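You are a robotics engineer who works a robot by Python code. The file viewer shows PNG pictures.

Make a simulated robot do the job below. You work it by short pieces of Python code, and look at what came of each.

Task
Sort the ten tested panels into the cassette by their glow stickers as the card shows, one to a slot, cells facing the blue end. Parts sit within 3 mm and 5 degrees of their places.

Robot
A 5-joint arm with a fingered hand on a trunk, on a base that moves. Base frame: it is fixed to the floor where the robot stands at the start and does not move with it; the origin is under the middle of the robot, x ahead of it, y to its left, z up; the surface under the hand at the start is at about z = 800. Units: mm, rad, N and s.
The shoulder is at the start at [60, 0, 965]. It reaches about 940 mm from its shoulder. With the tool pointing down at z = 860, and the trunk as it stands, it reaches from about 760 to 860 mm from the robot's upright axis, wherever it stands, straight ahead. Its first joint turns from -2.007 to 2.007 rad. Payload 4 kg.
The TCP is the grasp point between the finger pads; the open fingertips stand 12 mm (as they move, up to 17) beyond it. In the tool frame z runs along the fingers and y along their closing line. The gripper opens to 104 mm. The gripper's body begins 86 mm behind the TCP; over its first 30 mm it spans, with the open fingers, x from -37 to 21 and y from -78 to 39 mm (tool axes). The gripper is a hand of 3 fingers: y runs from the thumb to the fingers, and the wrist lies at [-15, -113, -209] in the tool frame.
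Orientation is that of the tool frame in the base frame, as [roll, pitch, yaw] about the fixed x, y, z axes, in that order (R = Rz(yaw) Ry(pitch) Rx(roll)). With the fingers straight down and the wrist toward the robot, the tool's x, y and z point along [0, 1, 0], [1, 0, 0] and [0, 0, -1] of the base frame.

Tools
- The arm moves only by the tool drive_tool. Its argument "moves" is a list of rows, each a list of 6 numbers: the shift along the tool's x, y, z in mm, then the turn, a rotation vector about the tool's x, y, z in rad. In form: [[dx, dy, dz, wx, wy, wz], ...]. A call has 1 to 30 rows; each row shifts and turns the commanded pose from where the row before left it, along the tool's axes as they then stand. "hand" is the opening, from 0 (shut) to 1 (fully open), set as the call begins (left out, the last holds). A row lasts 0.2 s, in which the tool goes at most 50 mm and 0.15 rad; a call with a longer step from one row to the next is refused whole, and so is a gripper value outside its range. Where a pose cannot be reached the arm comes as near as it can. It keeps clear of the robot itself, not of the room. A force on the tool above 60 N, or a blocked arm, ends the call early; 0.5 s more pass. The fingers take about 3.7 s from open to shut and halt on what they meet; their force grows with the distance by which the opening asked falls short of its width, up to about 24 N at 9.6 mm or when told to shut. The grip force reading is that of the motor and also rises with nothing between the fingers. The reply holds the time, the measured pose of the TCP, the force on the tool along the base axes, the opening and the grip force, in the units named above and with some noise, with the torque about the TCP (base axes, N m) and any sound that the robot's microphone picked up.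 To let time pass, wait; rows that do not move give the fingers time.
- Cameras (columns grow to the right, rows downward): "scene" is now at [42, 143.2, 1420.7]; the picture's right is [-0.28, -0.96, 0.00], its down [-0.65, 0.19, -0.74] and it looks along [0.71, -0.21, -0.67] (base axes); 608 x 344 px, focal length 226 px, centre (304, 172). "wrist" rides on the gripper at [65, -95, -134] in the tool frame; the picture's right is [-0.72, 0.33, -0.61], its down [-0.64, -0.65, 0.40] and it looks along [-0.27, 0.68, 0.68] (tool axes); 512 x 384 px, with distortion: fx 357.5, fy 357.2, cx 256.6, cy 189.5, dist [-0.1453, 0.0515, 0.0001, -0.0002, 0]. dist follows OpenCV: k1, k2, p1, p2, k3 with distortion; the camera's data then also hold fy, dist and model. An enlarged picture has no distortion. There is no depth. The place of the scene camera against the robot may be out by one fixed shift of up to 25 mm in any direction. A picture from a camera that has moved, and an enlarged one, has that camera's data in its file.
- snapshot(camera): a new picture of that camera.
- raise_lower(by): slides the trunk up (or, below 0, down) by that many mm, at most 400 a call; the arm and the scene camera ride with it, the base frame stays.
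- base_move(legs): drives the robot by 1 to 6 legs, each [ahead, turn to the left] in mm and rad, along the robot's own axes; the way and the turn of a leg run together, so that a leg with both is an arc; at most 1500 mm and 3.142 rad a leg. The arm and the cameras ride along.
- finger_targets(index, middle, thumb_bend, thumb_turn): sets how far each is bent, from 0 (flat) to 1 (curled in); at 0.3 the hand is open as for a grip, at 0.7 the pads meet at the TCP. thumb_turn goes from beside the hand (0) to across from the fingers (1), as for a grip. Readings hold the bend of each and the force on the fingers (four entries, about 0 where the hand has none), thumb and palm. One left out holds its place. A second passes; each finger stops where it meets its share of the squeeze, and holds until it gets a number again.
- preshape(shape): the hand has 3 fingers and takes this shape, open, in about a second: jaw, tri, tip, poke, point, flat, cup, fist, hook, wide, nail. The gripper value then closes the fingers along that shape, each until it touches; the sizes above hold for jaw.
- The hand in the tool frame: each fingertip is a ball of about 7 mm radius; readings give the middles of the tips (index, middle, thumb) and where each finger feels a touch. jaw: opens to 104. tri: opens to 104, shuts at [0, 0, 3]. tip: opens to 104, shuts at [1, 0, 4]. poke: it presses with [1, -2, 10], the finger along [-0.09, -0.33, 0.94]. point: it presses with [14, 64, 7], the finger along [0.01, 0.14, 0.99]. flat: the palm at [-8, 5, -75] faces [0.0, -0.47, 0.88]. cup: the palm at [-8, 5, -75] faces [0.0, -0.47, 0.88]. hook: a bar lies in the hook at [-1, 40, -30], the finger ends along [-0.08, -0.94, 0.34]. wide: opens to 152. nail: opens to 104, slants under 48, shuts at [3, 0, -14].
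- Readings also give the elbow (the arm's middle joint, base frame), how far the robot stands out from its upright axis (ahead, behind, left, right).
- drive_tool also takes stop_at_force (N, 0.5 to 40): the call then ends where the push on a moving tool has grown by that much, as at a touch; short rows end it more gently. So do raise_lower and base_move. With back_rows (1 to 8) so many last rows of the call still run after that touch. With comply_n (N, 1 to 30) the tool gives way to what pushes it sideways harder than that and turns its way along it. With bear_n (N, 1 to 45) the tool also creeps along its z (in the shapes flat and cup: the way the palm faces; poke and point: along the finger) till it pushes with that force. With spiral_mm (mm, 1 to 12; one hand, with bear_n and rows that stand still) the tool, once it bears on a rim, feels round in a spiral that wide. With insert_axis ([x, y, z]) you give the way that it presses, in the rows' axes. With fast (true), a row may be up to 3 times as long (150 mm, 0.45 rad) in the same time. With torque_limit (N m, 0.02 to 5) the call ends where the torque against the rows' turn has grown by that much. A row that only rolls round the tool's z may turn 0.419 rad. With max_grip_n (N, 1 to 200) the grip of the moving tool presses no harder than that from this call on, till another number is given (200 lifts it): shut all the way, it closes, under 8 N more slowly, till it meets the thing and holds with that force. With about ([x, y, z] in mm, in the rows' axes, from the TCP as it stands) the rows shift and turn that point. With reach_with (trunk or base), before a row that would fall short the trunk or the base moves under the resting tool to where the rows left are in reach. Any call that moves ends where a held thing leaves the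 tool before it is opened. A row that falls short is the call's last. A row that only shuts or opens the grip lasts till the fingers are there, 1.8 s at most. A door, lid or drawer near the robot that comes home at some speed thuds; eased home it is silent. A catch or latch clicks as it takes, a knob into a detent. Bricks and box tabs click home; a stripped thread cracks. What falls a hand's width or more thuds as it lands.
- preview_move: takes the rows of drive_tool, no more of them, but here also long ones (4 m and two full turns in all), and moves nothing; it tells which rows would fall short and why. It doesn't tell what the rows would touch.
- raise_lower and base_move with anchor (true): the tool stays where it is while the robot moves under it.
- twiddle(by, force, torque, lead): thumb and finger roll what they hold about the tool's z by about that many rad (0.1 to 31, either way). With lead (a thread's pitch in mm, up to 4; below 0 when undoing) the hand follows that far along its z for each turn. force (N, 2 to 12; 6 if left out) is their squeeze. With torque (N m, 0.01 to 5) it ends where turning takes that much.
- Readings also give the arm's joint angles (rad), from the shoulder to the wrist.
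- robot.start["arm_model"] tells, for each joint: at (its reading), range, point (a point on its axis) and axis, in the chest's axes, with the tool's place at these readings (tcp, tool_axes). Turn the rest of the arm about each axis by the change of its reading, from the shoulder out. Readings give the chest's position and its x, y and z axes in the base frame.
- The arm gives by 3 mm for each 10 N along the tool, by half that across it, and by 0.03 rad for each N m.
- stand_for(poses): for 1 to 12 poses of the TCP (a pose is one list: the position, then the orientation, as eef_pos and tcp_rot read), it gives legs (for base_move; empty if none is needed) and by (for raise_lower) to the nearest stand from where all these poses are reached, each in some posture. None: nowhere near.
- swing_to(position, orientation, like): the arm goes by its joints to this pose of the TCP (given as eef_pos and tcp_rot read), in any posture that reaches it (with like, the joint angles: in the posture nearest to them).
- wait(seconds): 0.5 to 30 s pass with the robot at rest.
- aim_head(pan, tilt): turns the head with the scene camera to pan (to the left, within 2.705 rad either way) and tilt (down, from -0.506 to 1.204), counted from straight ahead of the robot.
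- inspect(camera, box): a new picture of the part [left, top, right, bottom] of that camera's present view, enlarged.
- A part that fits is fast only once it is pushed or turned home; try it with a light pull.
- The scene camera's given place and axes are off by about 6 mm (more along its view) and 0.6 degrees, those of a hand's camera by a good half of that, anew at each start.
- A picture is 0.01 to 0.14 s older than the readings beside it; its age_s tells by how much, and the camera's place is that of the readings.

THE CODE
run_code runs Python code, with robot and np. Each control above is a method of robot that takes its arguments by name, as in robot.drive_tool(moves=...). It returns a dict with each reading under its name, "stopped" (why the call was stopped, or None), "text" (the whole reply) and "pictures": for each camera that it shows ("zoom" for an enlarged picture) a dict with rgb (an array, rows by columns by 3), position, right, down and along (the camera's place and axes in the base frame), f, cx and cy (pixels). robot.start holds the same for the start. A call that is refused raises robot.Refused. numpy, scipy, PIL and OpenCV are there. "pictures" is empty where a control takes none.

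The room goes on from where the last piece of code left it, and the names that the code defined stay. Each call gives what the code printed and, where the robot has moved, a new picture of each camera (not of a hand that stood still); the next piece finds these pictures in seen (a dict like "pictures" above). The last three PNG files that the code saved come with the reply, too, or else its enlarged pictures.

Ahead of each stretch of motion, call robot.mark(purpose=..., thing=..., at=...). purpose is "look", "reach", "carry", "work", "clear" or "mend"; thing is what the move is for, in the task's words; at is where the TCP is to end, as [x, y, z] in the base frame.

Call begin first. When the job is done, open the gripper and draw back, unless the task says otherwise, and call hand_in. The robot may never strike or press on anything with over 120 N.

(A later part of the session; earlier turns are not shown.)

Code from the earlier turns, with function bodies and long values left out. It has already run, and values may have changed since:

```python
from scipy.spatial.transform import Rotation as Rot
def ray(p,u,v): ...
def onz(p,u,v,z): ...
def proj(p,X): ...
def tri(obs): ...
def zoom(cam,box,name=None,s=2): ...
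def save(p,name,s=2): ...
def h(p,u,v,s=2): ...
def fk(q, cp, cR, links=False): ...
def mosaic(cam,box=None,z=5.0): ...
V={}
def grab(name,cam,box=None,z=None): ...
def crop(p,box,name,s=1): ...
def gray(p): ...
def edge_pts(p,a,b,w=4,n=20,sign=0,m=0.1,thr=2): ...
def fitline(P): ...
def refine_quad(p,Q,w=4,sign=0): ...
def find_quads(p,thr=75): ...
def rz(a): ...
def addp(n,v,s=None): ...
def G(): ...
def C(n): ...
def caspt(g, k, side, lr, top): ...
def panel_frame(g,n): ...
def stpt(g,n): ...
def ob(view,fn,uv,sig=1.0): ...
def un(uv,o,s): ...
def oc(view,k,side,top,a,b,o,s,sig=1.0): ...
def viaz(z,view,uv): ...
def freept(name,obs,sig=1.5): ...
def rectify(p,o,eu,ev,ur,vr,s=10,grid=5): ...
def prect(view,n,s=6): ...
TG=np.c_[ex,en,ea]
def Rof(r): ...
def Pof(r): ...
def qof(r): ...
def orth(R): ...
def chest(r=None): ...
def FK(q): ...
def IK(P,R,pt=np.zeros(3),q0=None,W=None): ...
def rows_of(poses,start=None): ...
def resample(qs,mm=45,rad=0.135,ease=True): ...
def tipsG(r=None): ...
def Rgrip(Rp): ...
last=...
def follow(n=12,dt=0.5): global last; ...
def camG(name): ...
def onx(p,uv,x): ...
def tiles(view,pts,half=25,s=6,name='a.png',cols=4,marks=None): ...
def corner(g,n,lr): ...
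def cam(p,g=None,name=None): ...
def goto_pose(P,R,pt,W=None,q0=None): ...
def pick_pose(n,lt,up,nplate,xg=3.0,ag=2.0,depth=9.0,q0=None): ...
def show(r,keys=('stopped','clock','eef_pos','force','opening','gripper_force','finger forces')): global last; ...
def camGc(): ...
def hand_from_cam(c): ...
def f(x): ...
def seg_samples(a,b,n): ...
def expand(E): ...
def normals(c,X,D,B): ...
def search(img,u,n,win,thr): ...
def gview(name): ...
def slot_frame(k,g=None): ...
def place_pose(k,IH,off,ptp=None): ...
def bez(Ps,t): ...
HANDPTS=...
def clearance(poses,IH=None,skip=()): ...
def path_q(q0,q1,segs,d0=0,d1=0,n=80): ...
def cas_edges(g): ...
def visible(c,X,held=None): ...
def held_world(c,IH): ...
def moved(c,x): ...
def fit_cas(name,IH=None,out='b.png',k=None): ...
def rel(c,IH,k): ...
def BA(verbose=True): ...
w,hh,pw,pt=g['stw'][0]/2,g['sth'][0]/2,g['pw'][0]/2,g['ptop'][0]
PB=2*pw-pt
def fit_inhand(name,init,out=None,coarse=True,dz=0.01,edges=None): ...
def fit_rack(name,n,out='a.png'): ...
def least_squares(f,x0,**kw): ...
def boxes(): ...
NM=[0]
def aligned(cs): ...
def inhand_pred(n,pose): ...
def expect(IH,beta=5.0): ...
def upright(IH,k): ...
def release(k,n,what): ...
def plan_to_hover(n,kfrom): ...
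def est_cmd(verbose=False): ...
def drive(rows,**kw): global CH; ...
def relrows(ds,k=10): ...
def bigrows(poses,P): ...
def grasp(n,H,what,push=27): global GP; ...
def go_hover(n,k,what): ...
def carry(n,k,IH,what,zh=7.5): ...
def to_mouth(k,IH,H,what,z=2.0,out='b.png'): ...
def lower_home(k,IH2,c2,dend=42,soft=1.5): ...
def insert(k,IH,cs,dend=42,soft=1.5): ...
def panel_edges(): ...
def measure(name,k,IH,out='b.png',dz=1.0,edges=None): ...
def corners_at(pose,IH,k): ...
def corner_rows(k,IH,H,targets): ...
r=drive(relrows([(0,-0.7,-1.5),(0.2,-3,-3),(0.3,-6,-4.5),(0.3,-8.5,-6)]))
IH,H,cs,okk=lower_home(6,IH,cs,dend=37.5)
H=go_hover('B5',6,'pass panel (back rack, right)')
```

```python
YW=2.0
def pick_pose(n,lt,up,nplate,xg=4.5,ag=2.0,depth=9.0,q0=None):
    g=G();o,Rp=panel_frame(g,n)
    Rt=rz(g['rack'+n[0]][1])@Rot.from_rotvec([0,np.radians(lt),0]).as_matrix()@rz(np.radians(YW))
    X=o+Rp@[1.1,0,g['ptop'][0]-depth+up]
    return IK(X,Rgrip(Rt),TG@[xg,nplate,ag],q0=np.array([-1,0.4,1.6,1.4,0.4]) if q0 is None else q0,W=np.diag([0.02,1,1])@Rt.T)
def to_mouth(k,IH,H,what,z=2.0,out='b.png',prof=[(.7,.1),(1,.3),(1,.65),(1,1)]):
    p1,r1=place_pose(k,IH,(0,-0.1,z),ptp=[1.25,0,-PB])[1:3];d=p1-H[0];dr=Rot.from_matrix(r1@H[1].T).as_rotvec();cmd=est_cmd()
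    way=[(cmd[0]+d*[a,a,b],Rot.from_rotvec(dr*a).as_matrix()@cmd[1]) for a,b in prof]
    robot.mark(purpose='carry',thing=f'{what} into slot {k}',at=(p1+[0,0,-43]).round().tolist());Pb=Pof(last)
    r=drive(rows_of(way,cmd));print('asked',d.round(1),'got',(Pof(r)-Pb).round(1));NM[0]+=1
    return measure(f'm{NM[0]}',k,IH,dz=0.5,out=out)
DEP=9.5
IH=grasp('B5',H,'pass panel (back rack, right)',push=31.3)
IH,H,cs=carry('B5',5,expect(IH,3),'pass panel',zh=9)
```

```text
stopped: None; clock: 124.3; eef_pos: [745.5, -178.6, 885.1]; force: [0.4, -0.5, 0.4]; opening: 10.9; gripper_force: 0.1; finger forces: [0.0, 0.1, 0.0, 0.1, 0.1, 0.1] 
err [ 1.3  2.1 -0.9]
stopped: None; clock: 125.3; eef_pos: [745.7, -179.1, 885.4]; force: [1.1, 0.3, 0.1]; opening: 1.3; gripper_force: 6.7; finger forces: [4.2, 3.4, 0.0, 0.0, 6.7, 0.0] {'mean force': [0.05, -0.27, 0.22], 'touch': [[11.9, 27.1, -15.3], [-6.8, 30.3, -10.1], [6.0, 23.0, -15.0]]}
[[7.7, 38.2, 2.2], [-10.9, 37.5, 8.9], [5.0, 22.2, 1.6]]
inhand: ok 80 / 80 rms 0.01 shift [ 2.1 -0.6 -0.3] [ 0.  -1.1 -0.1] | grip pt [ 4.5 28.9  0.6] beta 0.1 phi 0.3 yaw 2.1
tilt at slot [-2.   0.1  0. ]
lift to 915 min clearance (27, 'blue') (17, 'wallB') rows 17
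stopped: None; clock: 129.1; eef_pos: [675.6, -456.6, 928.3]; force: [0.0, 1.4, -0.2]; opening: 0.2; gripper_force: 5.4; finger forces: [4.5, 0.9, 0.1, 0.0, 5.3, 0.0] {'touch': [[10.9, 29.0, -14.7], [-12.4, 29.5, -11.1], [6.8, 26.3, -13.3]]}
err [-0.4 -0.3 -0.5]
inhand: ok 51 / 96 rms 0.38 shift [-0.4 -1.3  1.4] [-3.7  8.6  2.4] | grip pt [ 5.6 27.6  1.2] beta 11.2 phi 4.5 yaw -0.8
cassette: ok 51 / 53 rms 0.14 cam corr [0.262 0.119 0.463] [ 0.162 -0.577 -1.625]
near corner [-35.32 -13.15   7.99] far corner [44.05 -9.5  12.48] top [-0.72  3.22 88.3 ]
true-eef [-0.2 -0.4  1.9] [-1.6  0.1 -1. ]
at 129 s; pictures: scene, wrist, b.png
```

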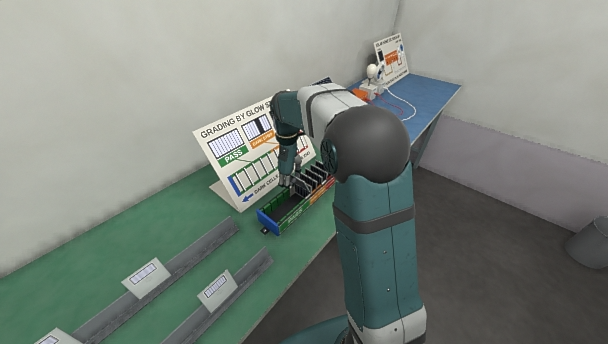

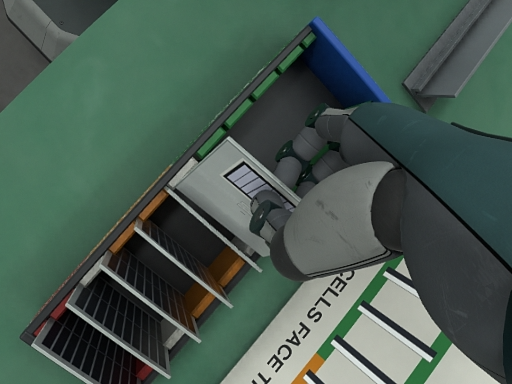

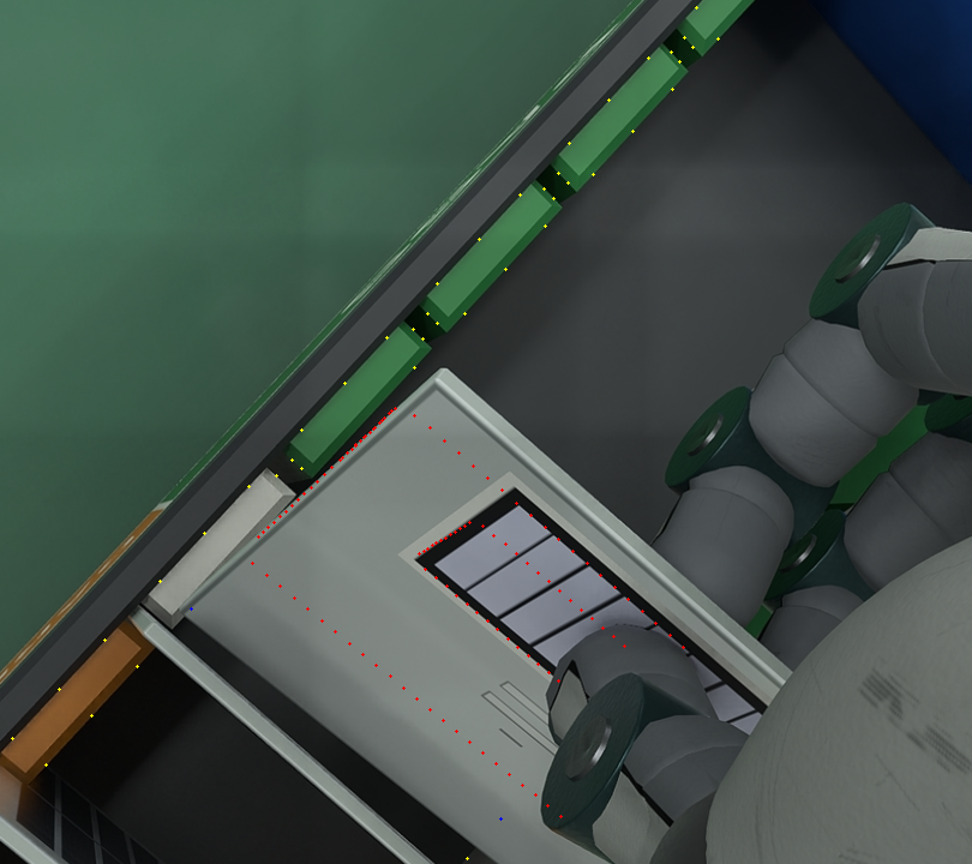

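```python
def rolled(IH,db,dn=0):
    o,R=IH;piv=np.array([1,0,pt-9.]);R2=R@Rot.from_rotvec([0,np.radians(db),0]).as_matrix();return o+R@piv-R2@piv+[0,dn,0],R2
I0=fit_inhand('gB5',inhand_pred('B5',GP),dz=2,edges=[0,1,3,4,5])
IH=fit_inhand('cB5',rolled(I0,21,2.5),dz=4,edges=[0,2,3,4,5,6],out='a.png');c=fit_cas('cB5',IH,out=None);cs=rel(c,IH,5);H=hand_from_cam(c)
print(tipsG(),np.array(last['touch'])@TG)
zs=zoom('scene',[245,160,347,218]);save(zs['rgb'][20:330,100:480],'c.png',2.2)
```

```text
inhand: ok 80 / 80 rms 0.01 shift [ 2.1 -0.6 -0.3] [ 0.  -1.1 -0.1] | grip pt [ 4.5 28.9  0.6] beta 0.1 phi 0.3 yaw 2.1
inhand: ok 95 / 96 rms 0.30 shift [ 0.8  0.1 -0.3] [-2.8  3.1  2.4] | grip pt [ 5.3 31.5  0.3] beta 23.5 phi 2.3 yaw -1.2
cassette: ok 49 / 49 rms 0.15 cam corr [0.256 0.124 0.451] [ 0.156 -0.603 -1.604]
near corner [-37.24 -24.95  15.19] far corner [ 42.22 -20.67  16.24] top [-0.19  9.05 88.59]
[[  8.4    39.173   3.348]
 [-10.9    37.52    8.864]
 [  7.8    23.576   1.613]] [[ 10.9    32.007   5.712]
 [-12.4    30.24    8.887]
 [  6.8    29.008   5.205]]
at 129 s; pictures: a.png, c.png
```

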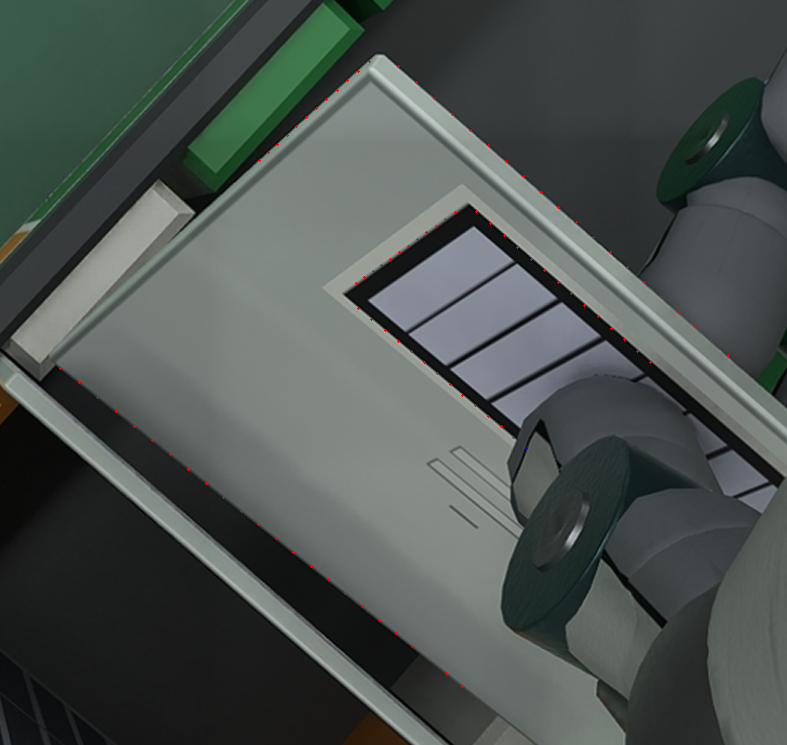

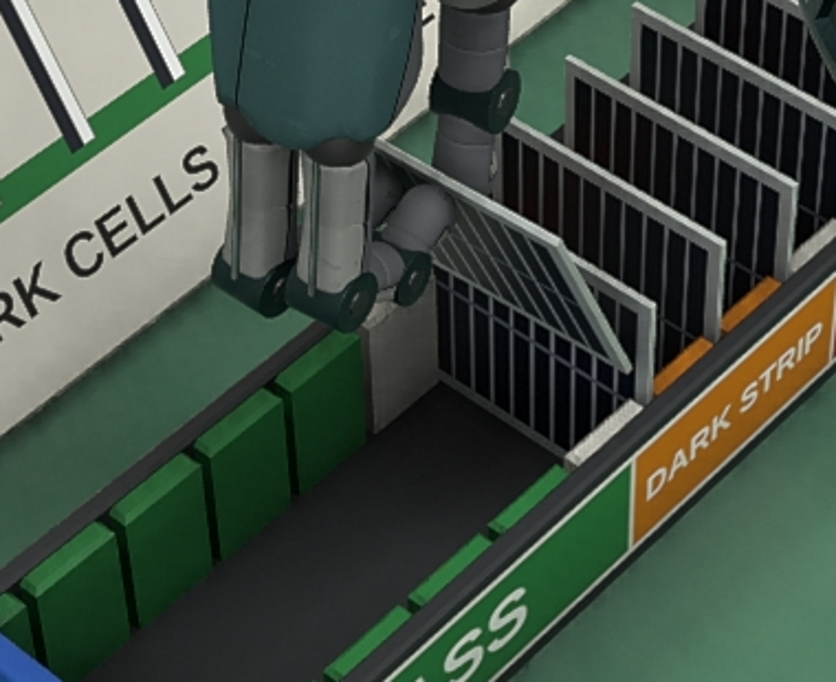

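```python
IH,H,cs=to_mouth(5,IH,H,'pass panel',z=2.3,prof=[(.3,.05),(.7,.2),(1,.5),(1,.8),(1,1)])
```

```text
stopped: None; clock: 130.5; eef_pos: [676.7, -432.8, 915.9]; force: [-0.2, 0.0, -0.9]; opening: 0.2; gripper_force: 6.5; finger forces: [4.4, 0.9, 0.0, 0.0, 5.1, 0.0] {'touch': [[11.8, 28.3, -15.1], [-12.8, 29.4, -11.2], [7.3, 27.3, -14.3]]}
asked [ -1.2  22.1 -13.5] got [  1.1  23.8 -12.4]
inhand: ok 95 / 96 rms 0.32 shift [ 0.1  0.  -0.1] [ 0.2 -0.1 -0.3] | grip pt [ 5.3 31.5  0.2] beta 23.5 phi 2.0 yaw -0.9
cassette: ok 40 / 40 rms 0.25 cam corr [-0.974 -0.552  1.576] [-0.104 -0.302 -0.979]
near corner [-39.24   0.89   1.66] far corner [40.33  0.88  1.85] top [ 0.37 32.54 74.76]
true-eef [-1.9 -0.9  0.2] [-0.4 -1.1  1. ]
at 131 s; pictures: scene, wrist, b.png
```

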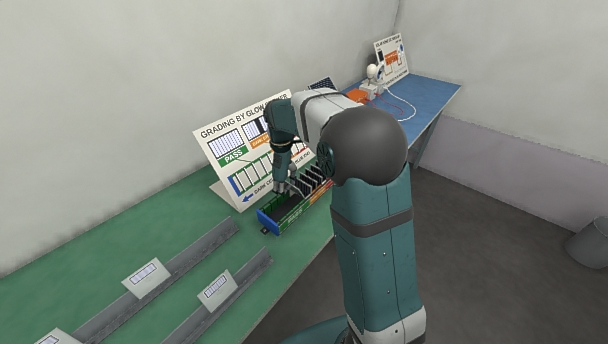

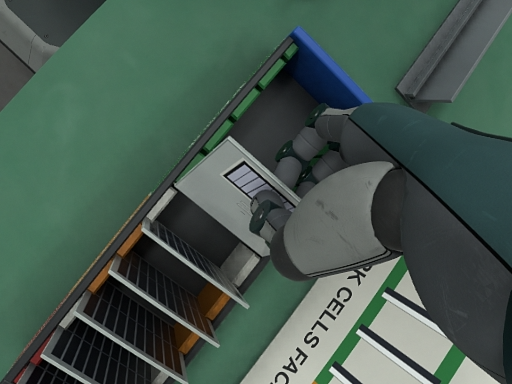

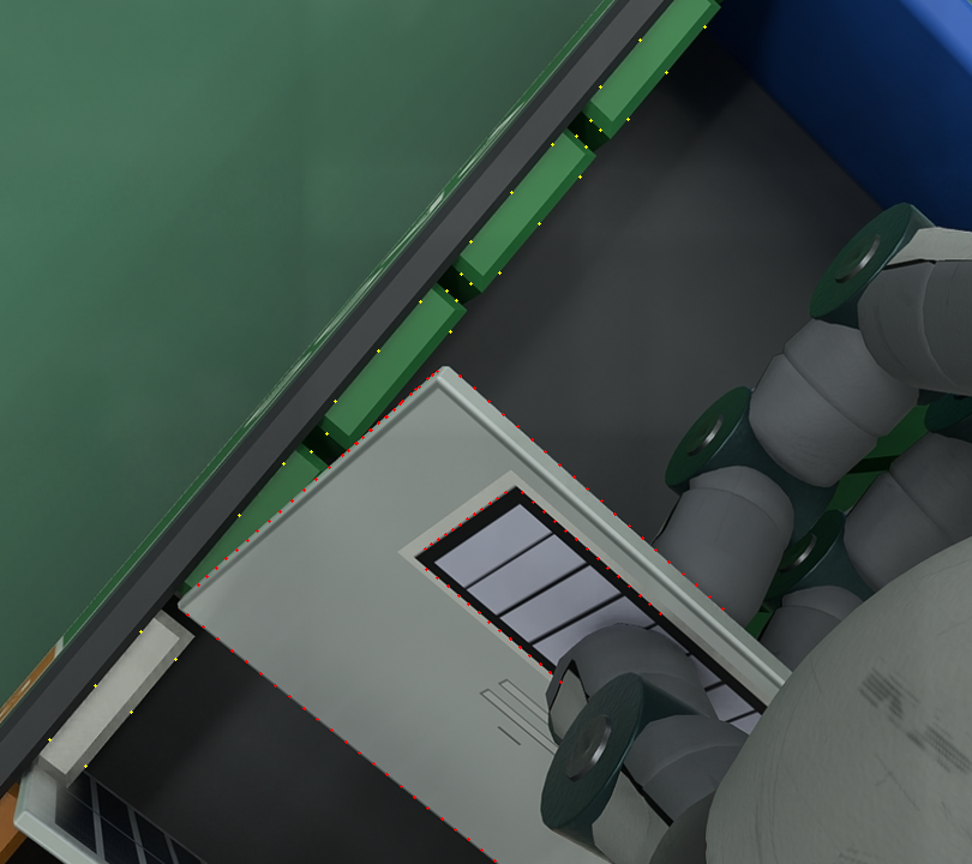

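```python
def step(k,ds,dz=2,pic=True,**kw):
    global IH,H,cs
    r=drive(relrows(ds),**kw);NM[0]+=1
    IH,H,cs=measure(f'm{NM[0]}',k,IH,dz=dz,out=None)
    if pic:
        p=V[f'm{NM[0]}'];u,v=proj(gview(f'm{NM[0]}'),IH[0]+IH[1]@[1,pw,-PB])[0].astype(int);save(p['rgb'][v-70:v+70,u-80:u+100],'a.png',3)
    return r
r=step(5,[(-0.6,-0.7,-0.6),(-0.6,-0.9,-2),(-0.6,-1.3,-3.7)])
```

```text
stopped: None; clock: 131.4; eef_pos: [675.5, -434.2, 911.4]; force: [-1.3, 0.5, 0.2]; opening: 0.0; gripper_force: 4.7; finger forces: [4.1, 1.2, 0.1, 0.0, 5.3, 0.0] {'touch': [[11.1, 27.1, -16.2], [-11.1, 29.1, -11.6], [7.2, 26.0, -14.5]]}
inhand: ok 95 / 96 rms 0.32 shift [ 0.3  0.4 -0.2] [-0.9  0.4 -0.5] | grip pt [ 5.6 31.9  0. ] beta 23.8 phi 3.0 yaw -0.8
cassette: ok 38 / 38 rms 0.19 cam corr [-0.509 -0.106  1.076] [-0.061 -0.485 -0.034]
near corner [-39.39  -0.34  -1.88] far corner [40.17 -0.54 -0.22] top [-1.04 31.68 71.74]
true-eef [-1.7 -0.8  1.5] [-0.8 -1.  -2.1]
at 131 s; pictures: scene, wrist, a.png
```

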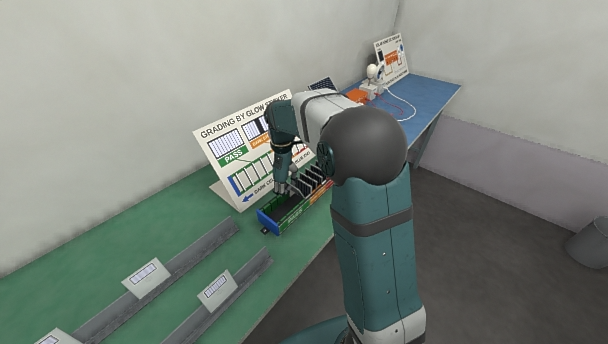

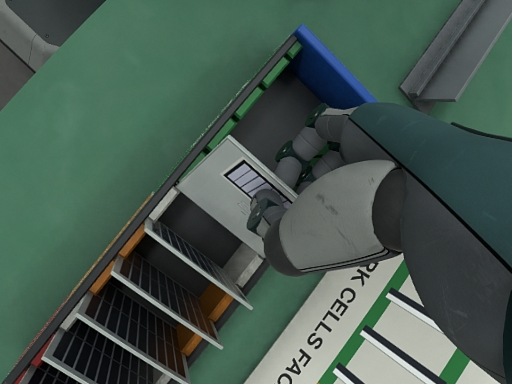

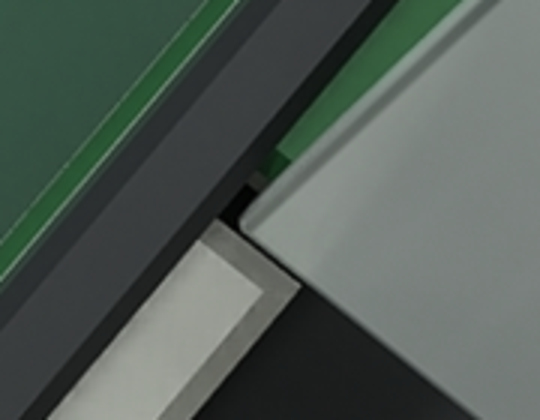

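```python
def cstep(k,targets,dz=0.7):
    global IH,H,cs
    r=drive(corner_rows(k,IH,H,targets));NM[0]+=1
    IH,H,cs=measure(f'm{NM[0]}',k,IH,dz=dz,out=None)
    p=V[f'm{NM[0]}'];u,v=proj(gview(f'm{NM[0]}'),IH[0]+IH[1]@[1,pw,-PB])[0].astype(int);save(p['rgb'][v-70:v+70,u-80:u+100],'a.png',3)
    return r
robot.mark(purpose='mend',thing='pass panel resting on the rim of slot 5',at=(Pof(last)+[0,0,-1]).round().tolist())
r=cstep(5,[((-39.6,-0.1,-1.3),0.0,0.9),((-40.1,-0.1,-1.3),0.3,0.9)])
```

```text
dP [-1.1  0.8  0.9] dq [-0.    -0.01   0.012 -0.01  -0.007] top [-2.5 32.4 72.5]
stopped: None; clock: 132.1; eef_pos: [673.7, -433.2, 911.5]; force: [0.0, 0.3, 0.5]; opening: 0.0; gripper_force: 5.1; finger forces: [4.6, 0.7, 0.0, 0.0, 5.3, 0.0] {'touch': [[10.8, 27.6, -15.2], [-11.1, 29.5, -12.0], [8.4, 26.0, -14.1]]}
inhand: ok 95 / 96 rms 0.33 shift [ 0.1 -0.  -0. ] [-0.5  0.3  0.1] | grip pt [ 5.7 31.8  0. ] beta 24.1 phi 3.4 yaw -1.1
cassette: ok 36 / 36 rms 0.29 cam corr [-0.764 -0.77   1.201] [-0.443 -0.553 -1.12 ]
near corner [-40.48  -0.36  -2.35] far corner [39.07 -0.11 -0.25] top [-2.72 32.16 71.35]
true-eef [-1.4 -1.2  1. ] [ 0.3 -0.2 -1.6]
at 132 s; pictures: scene, wrist, a.png
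```

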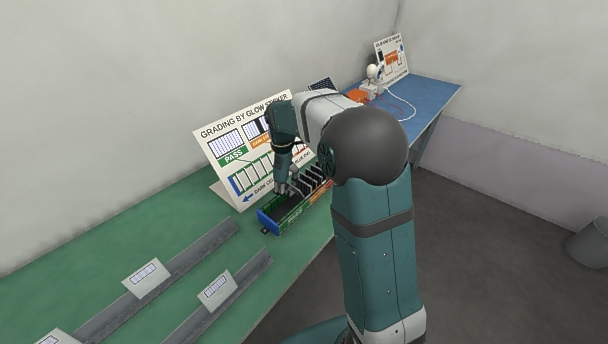

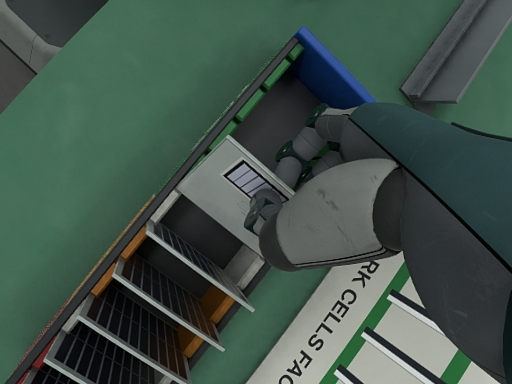

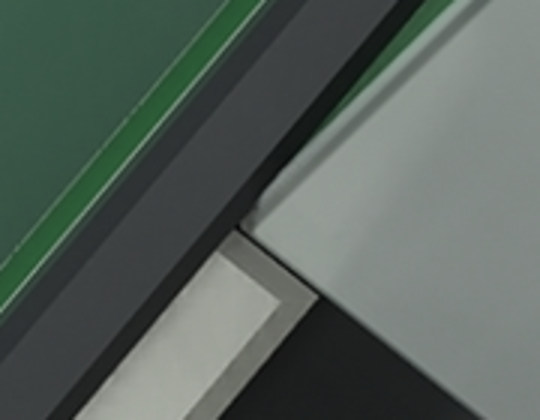

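```python
r=cstep(5,[((-40.2,-0.35,-2.3),-0.1,-1.3),((-40.0,-0.4,-2.5),-0.4,-2.7)]);print(tipsG())
```

```text
dP [ 2.3 -1.2 -1.5] dq [-0.     0.03  -0.039  0.041  0.003] top [-0.  30.9 70.5]
stopped: None; clock: 132.8; eef_pos: [674.7, -434.5, 910.0]; force: [0.6, 0.6, -1.0]; opening: 0.1; gripper_force: 5.4; finger forces: [4.7, 0.6, 0.0, 0.1, 5.2, 0.0] {'touch': [[10.8, 27.5, -15.4], [-11.5, 28.9, -13.1], [7.8, 26.4, -14.0]]}
inhand: ok 94 / 96 rms 0.33 shift [ 0.  -0.1 -0.1] [-0.1 -0.4 -0.2] | grip pt [ 5.7 31.7 -0.1] beta 23.7 phi 3.5 yaw -1.0
cassette: ok 37 / 37 rms 0.22 cam corr [-0.873 -1.19   0.612] [-0.832 -0.202 -1.057]
near corner [-39.82  -0.5   -2.32] far corner [39.75 -0.45 -1.67] top [-0.66 30.81 71.17]
true-eef [-0.6 -1.1  1.7] [-2.5  2.4 -2.6]
[[  8.4    39.173   3.348]
 [-10.8    37.363   7.743]
 [  8.2    24.336   1.935]]
at 133 s; pictures: scene, wrist, a.png
```

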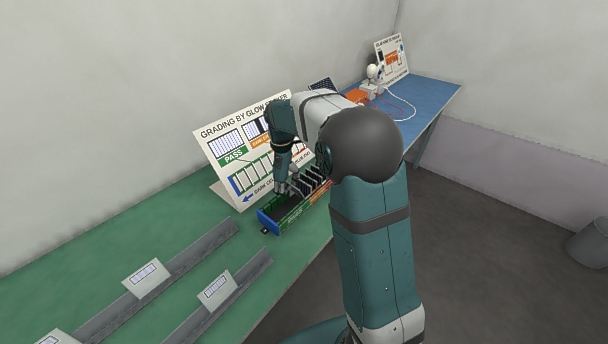

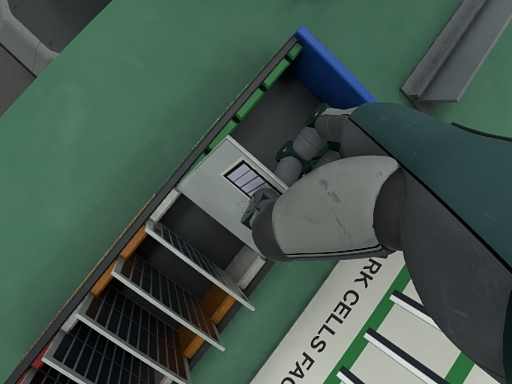

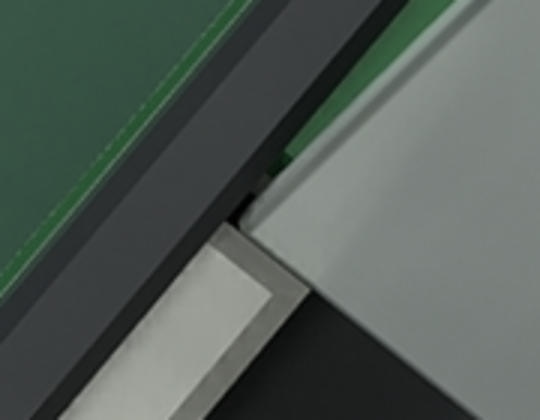

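```python
robot.mark(purpose='carry',thing='pass panel into slot 5',at=(Pof(last)+[0,-26,-32]).round().tolist())
IH=rolled(IH,-18,-1.5);IH[0][2]+=3
r=step(5,[(0,-2.3,0.0),(0,-5.6,0.7),(0,-10,1.5),(0,-14.5,1.5),(0,-19,0.3),(0,-22.5,-2)],dz=4,pic=False);print(tipsG());fit_cas(f'm{NM[0]}',IH);
```

```text
stopped: None; clock: 134.5; eef_pos: [673.9, -457.5, 909.5]; force: [0.1, 0.6, 0.0]; opening: 0.9; gripper_force: 7.0; finger forces: [2.9, 4.4, 0.0, 0.0, 6.6, 0.0] {'touch': [[11.4, 28.4, -13.9], [-12.2, 30.5, -10.4], [8.2, 24.1, -15.7]]}
inhand: ok 86 / 96 rms 0.05 shift [ 0.4 -0.6 -3.4] [-0.1 -2.7 -0.7] | grip pt [ 6.1 29.6 -0.6] beta 3.8 phi 3.6 yaw -0.3
cassette: ok 48 / 48 rms 0.20 cam corr [ 0.331 -1.08   0.844] [-0.316 -0.667 -2.69 ]
near corner [-40.52  -0.08  -9.51] far corner [39.05 -0.67 -8.7 ] top [-1.52  2.8  70.4 ]
true-eef [-0.7 -0.8  0.2] [-1.8  1.5 -2.2]
[[  8.4    39.173   3.348]
 [-11.1    38.399   9.526]
 [  7.9    22.414   2.491]]
cassette: ok 48 / 48 rms 0.20 cam corr [ 0.331 -1.08   0.844] [-0.316 -0.667 -2.69 ]
at 134 s; pictures: scene, wrist, b.png
```

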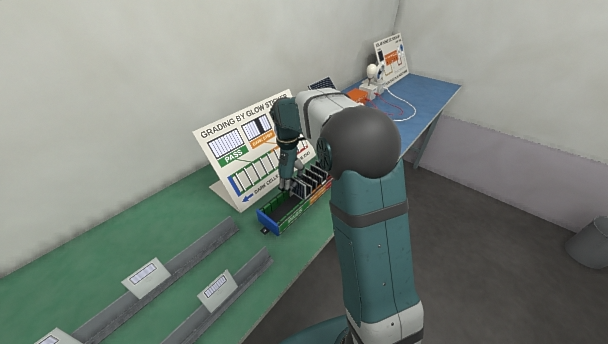

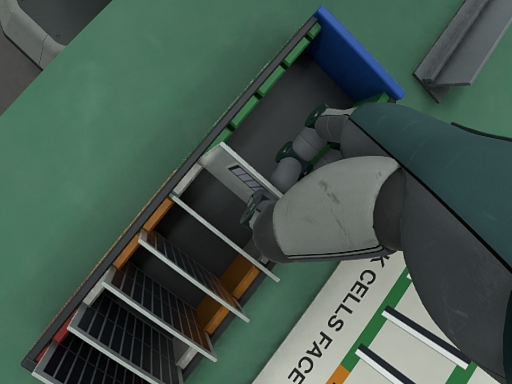

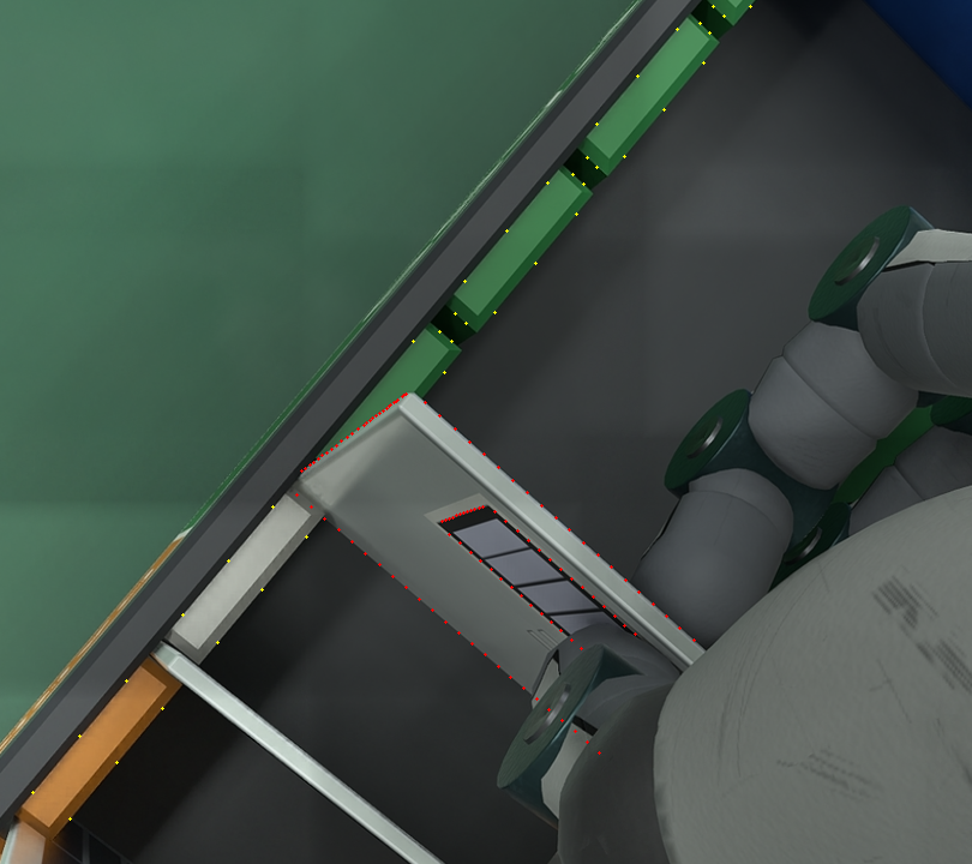

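```python
IH,H,cs,okk=lower_home(5,IH,cs,dend=38.5);print(okk)
assert okk
TB=0.815
release(5,'B5','pass panel');print(last['bend'])
```

```text
stopped: None; clock: 136.5; eef_pos: [674.8, -459.0, 879.7]; force: [-0.4, 0.0, -0.8]; opening: 1.3; gripper_force: 4.5; finger forces: [2.0, 2.4, 0.0, 0.1, 4.3, 0.1] {'touch': [[11.8, 28.0, -13.9], [-14.4, 30.9, -10.6], [7.8, 24.2, -15.3]]}
[[8.4, 39.2, 3.3], [-11.1, 38.4, 9.5], [8.4, 22.4, 1.9]]
inhand: ok 79 / 80 rms 0.39 shift [-0.1 -0.2 -0.4] [-0.2  1.  -0.2] | grip pt [ 6.  29.4 -1. ] beta 2.6 phi 3.2 yaw -0.5
cassette: ok 51 / 51 rms 0.06 cam corr [-0.122 -1.52  -0.096] [-0.701 -0.084 -0.247]
near corner [-39.17  -0.68 -38.09] far corner [ 40.4   -1.11 -37.91] top [ 0.45  0.73 41.56]
true-eef [ 0.  -1.1  0.7] [-2.7  1.9 -1.7]
True
stopped: None; clock: 137.8; eef_pos: [674.8, -459.0, 879.8]; force: [0.7, 0.3, -0.2]; opening: 7.9; gripper_force: 0.1; finger forces: [0.0, 0.0, 0.1, 0.0, 0.0, 0.0] {'mean force': [-0.49, 0.25, -0.13]}
[[8.4, 39.2, 3.3], [-11.1, 38.4, 9.5], [4.8, 15.8, 1.9]]
[0.62, 0.55, 0.83, 1.0]
at 138 s; pictures: scene, wrist, b.png
```

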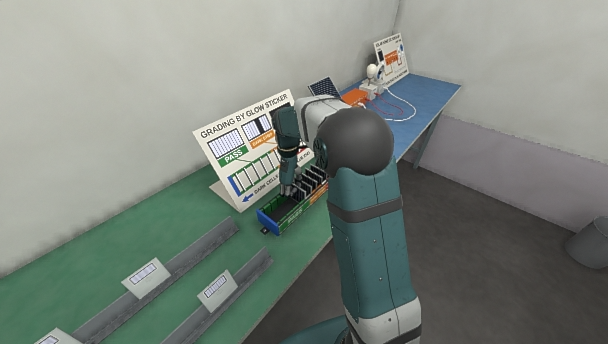

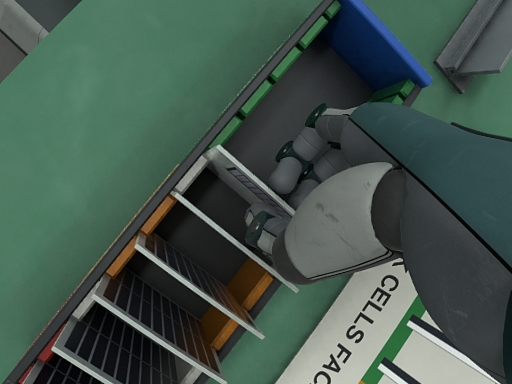

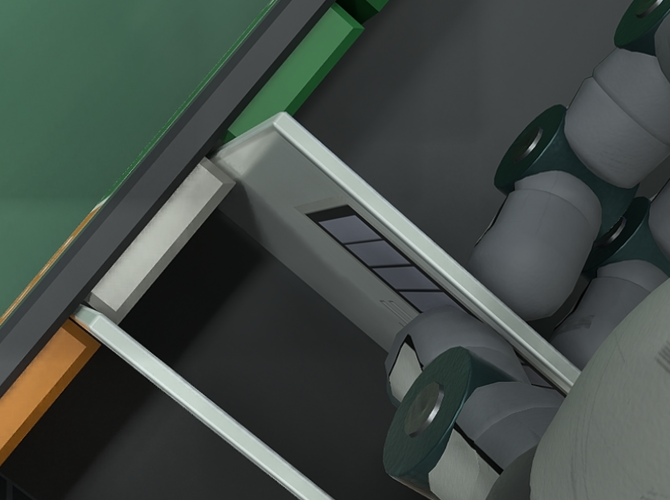

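```python
TB=0.77;ND=18.5;LT=12.0;NPL=23.5;YW=1.0;DEP=10.0
HANDPTS[:]=[[3.5,6,1.5,8],[3,4,-17,9],[1,8,-46,14],[7,31.5,-3,9],[-10,31,2.5,9],[8,45,8,9],[-11,47,14,9],[9,66,2,11],[-12,70,6,11]]
poses,p1=plan_to_hover('F4',5);cl=clearance(poses);print(cl)
rows=bigrows(poses,Pof(last))
r=drive(rows[:3]);assert r['stopped'] is None
robot.mark(purpose='reach',thing='pass panel (front rack, fourth from left)',at=p1.round().tolist())
r=drive(rows[3:],hand=0.81,max_grip_n=6);print('err',(Pof(r)-p1).round(1),tipsG().round(1).tolist(),r['shape'])
```

```text
[(-6, 'slot5'), (12, 'slot5'), (34, 'slot5'), (57, 'cas'), (54, 'blue'), (53, 'blue'), (57, 'blue'), (68, 'blue'), (82, 'wallF'), (79, 'wallF'), (62, 'F4'), (45, 'F4'), (32, 'F4'), (23, 'F4'), (13, 'F4')]
stopped: None; clock: 138.9; eef_pos: [673.0, -419.2, 925.9]; force: [0.1, -0.4, -0.7]; opening: 10.0; gripper_force: 0.0; finger forces: [0.1, 0.1, 0.0, 0.0, 0.1, 0.1] 
stopped: None; clock: 141.9; eef_pos: [608.0, -77.2, 908.1]; force: [-0.2, 0.3, -0.3]; opening: 32.1; gripper_force: 0.1; finger forces: [0.0, 0.0, 0.0, 0.0, 0.0, 0.0] 
err [ 1.3  0.6 -0.6] [[6.9, 31.4, -4.3], [-10.9, 30.7, 2.8], [48.8, 63.5, -4.5]] hook
at 142 s; pictures: scene, wrist
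```

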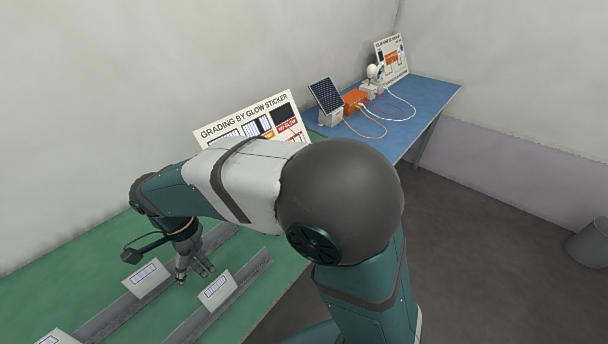

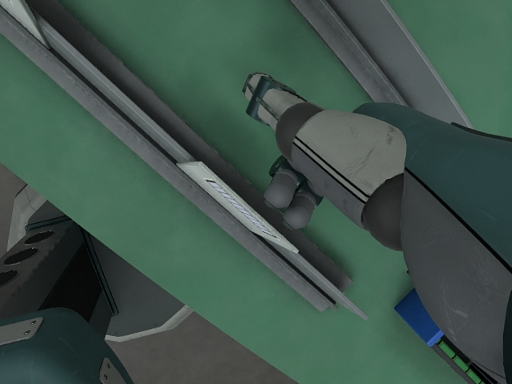

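```python
r=robot.finger_targets(thumb_bend=0.55,thumb_turn=1.0);show(r,('clock','bend'))
r=robot.wait(seconds=5.5);show(r,('clock','bend'))
for i in range(16):
    if r['bend'][3]>0.9: break
    r=robot.wait(seconds=0.6);show(r,('clock','bend'))
assert r['bend'][3]>0.9
r=robot.finger_targets(thumb_bend=TB,thumb_turn=1.0);show(r);print(tipsG().round(1).tolist())
H=fit_rack('rF4','F4')
```

```text
clock: 143.1; bend: [0.72, 0.68, 0.86, 0.14] {'mean force': [0.07, 0.14, 0.15]}
clock: 148.6; bend: [0.72, 0.68, 0.56, 0.19] {'mean force': [0.0, -0.09, 0.02]}
clock: 149.2; bend: [0.72, 0.68, 0.56, 0.2] {'mean force': [0.34, -0.02, 0.07]}
clock: 149.8; bend: [0.72, 0.68, 0.54, 0.21] {'mean force': [0.08, 0.25, -0.1]}
clock: 150.4; bend: [0.72, 0.68, 0.56, 0.21] {'mean force': [0.17, -0.15, 0.0]}
clock: 151.0; bend: [0.72, 0.68, 0.56, 0.21] {'mean force': [-0.04, 0.01, -0.22]}
clock: 151.6; bend: [0.72, 0.68, 0.56, 0.21] {'mean force': [0.37, 0.03, -0.4]}
clock: 152.2; bend: [0.72, 0.68, 0.56, 0.21] {'mean force': [0.02, 0.08, 0.05]}
clock: 152.8; bend: [0.72, 0.68, 0.56, 0.21] {'mean force': [-0.31, 0.11, 0.05]}
clock: 153.4; bend: [0.72, 0.68, 0.56, 0.21] {'mean force': [0.14, 0.29, 0.07]}
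clock: 154.0; bend: [0.72, 0.68, 0.56, 0.21] {'mean force': [-0.1, 0.15, 0.2]}
clock: 154.6; bend: [0.72, 0.68, 0.56, 0.21] {'mean force': [0.16, -0.03, -0.21]}
clock: 155.2; bend: [0.72, 0.68, 0.56, 0.21] {'mean force': [0.12, 0.38, 0.02]}
clock: 155.8; bend: [0.72, 0.68, 0.56, 0.21] {'mean force': [-0.14, 0.31, -0.11]}
clock: 156.4; bend: [0.72, 0.68, 0.56, 0.21] {'mean force': [-0.11, -0.11, -0.55]}
clock: 157.0; bend: [0.72, 0.68, 0.56, 0.21] {'mean force': [-0.18, 0.28, -0.11]}
clock: 157.6; bend: [0.72, 0.68, 0.56, 0.21] {'mean force': [-0.22, -0.23, -0.27]}
clock: 158.2; bend: [0.72, 0.68, 0.56, 0.21] {'mean force': [0.0, -0.17, 0.13]}
Traceback (most recent call last):
  File "code77", line 7, in <module>
    assert r['bend'][3]>0.9
           ^^^^^^^^^^^^^^^^
AssertionError
at 158 s; pictures: scene, wrist
```

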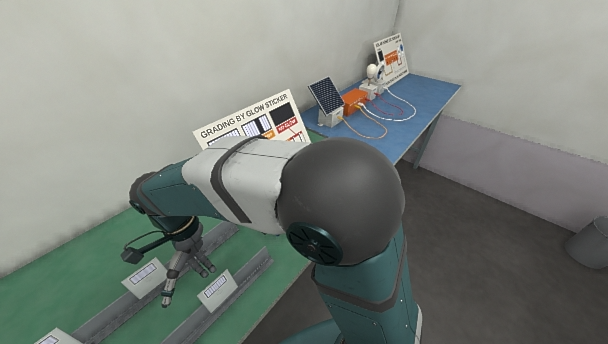

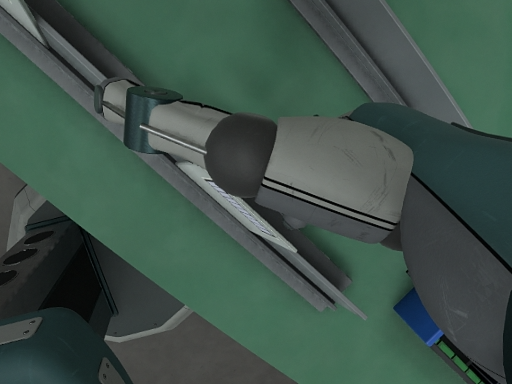

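```python
r=drive([[0,0,0,0,0,0]],max_grip_n=8);print(r['bend'])
r=robot.finger_targets(thumb_bend=0.45,thumb_turn=1.0);show(r,('clock','bend'))
still=0
for i in range(12):
    if r['bend'][3]>0.9 or still>=2: break
    t_=tipsG()[2];r=robot.wait(seconds=1.0);show(r,('clock','bend'));still=still+1 if np.linalg.norm(tipsG()[2]-t_)<0.3 else 0
assert r['bend'][3]>0.9
r=robot.finger_targets(thumb_bend=TB,thumb_turn=1.0);show(r);print(tipsG().round(1).tolist(),r['bend'])
H=fit_rack('rF4','F4')
```

```text
stopped: None; clock: 158.4; eef_pos: [608.1, -77.5, 908.3]; force: [0.1, -0.6, -0.2]; opening: 74.5; gripper_force: 0.1; finger forces: [0.0, 0.1, 0.0, 0.1, 0.1, 0.0] {'mean force': [0.06, -0.77, -0.05]}
[0.72, 0.68, 0.55, 0.21]
clock: 159.4; bend: [0.72, 0.68, 0.42, 0.22] {'mean force': [0.09, -0.38, -0.21]}
clock: 160.4; bend: [0.72, 0.68, 0.42, 0.17] {'mean force': [-0.19, -0.05, 0.32]}
clock: 161.4; bend: [0.72, 0.68, 0.41, 0.19] {'mean force': [0.14, 0.01, -0.02]}
clock: 162.4; bend: [0.72, 0.68, 0.43, 0.23] {'mean force': [-0.13, -0.13, 0.12]}
clock: 163.4; bend: [0.72, 0.68, 0.4, 0.24] {'mean force': [-0.01, -0.31, 0.14]}
clock: 164.4; bend: [0.72, 0.68, 0.43, 0.27] {'mean force': [0.06, -0.17, 0.1]}
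clock: 165.4; bend: [0.72, 0.68, 0.36, 0.53] {'mean force': [-0.18, 0.3, 0.1]}
clock: 166.4; bend: [0.72, 0.68, 0.46, 0.69] {'mean force': [-0.12, 0.16, -0.17]}
clock: 167.4; bend: [0.72, 0.68, 0.46, 0.87] {'mean force': [-0.23, -0.01, 0.06]}
clock: 168.4; bend: [0.72, 0.68, 0.46, 1.0] {'mean force': [-0.03, 0.11, -0.05]}
stopped: None; clock: 169.7; eef_pos: [608.2, -77.5, 908.3]; force: [0.4, 0.5, 0.0]; opening: 27.5; gripper_force: 0.2; finger forces: [0.0, 0.1, 0.0, 0.0, 0.1, 0.1] {'mean force': [-0.01, -0.18, -0.22]}
[[6.9, 31.4, -4.3], [-10.9, 30.7, 2.8], [-0.2, -10.0, -5.0]] [0.72, 0.68, 0.65, 1.0]
rack: ok 76 / 76 rms 0.11 corr [ 1.1 -0.6 -0.2] true-eef [-2.  -0.8  1. ] top centre in G [ 5.8 18.3 20.3]
at 170 s; pictures: scene, wrist, a.png
```

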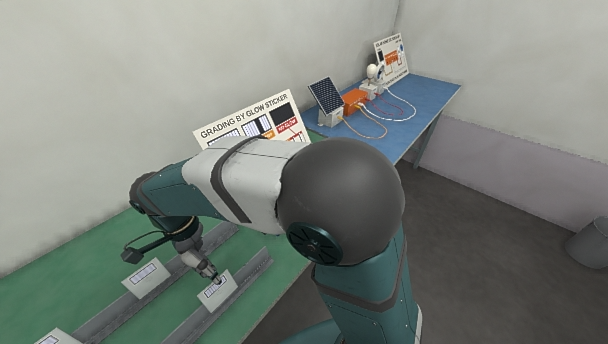

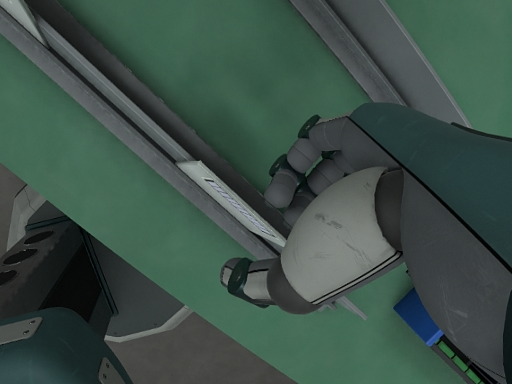

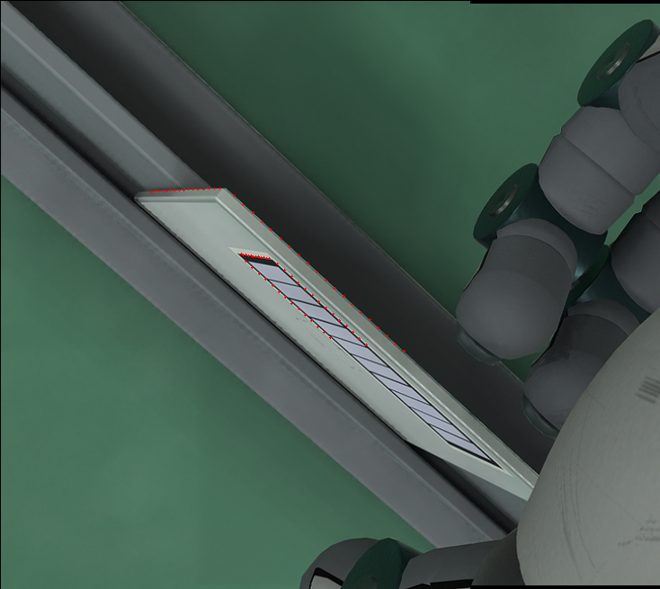

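```python
LT=10.0;ND=18.0;DEP=11.0
def measure(name,k,IH,out='b.png',dz=1.0,edges=None):
    grab(name,'wrist',[120,0,470,280],4);IH=fit_inhand(name,IH,dz=dz,edges=edges or [0,1,2,3,4,5]);c=fit_cas(name,IH,out=out);cs=rel(c,IH,k)
    H=hand_from_cam(c);print('true-eef',(H[0]-Pof(last)).round(1),(Rot.from_matrix(H[1]@Rof(last).T).as_rotvec()*1e3).round(1));return IH,H,cs
IH=grasp('F4',H,'pass panel (front rack, fourth from left)',push=25.3)
IH,H,cs=carry('F4',4,expect(IH,3),'pass panel',zh=9)
```

```text
stopped: None; clock: 171.2; eef_pos: [593.3, -76.1, 880.8]; force: [-0.7, -0.3, -0.8]; opening: 11.1; gripper_force: 0.1; finger forces: [0.0, 0.0, 0.0, 0.0, 0.1, 0.0] 
err [-0.9  0.7  0.5]
stopped: None; clock: 172.0; eef_pos: [593.0, -76.5, 880.9]; force: [-0.5, 0.1, 0.9]; opening: 2.6; gripper_force: 7.0; finger forces: [3.4, 3.5, 0.1, 0.0, 7.1, 0.1] {'mean force': [0.24, 0.11, 0.62], 'touch': [[11.0, 18.3, -15.9], [-6.8, 20.6, -11.2], [4.4, 19.2, -10.0]]}
[[6.7, 31.9, -3.3], [-10.9, 31.8, 2.5], [5.3, 15.9, 2.3]]
inhand: ok 80 / 80 rms 0.03 shift [ 0.8 -0.7 -0.5] [ 0.  -1.7 -0.5] | grip pt [ 4.5 22.8 -0.2] beta 3.5 phi -2.5 yaw 1.5
tilt at slot [-4.4  0.1 -0. ]
lift to 915 min clearance (28, 'blue') (13, 'wallF') rows 17
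stopped: None; clock: 175.9; eef_pos: [676.9, -418.1, 927.6]; force: [-0.1, 0.4, -0.5]; opening: 2.5; gripper_force: 6.5; finger forces: [4.5, 2.5, 0.1, 0.1, 7.1, 0.0] {'touch': [[11.2, 18.1, -16.6], [-6.1, 20.9, -11.4], [5.4, 17.9, -12.5]]}
err [ 0.3 -0.6 -1.2]
inhand: ok 102 / 104 rms 0.16 shift [-0.9 -0.3 -0.7] [ 1.2 -8.5 -5.5] | grip pt [ 5.1 22.5 -1.7] beta -5.0 phi -2.2 yaw 7.0
cassette: ok 47 / 50 rms 0.26 cam corr [-1.063 -1.256  0.233] [-1.249 -0.242 -0.341]
near corner [-40.66  13.48  10.16] far corner [38.53  5.81  8.34] top [ 0.21  3.93 88.61]
true-eef [-1.2 -1.   0.7] [-4.   0.8  0.7]
at 176 s; pictures: scene, wrist, b.png
```

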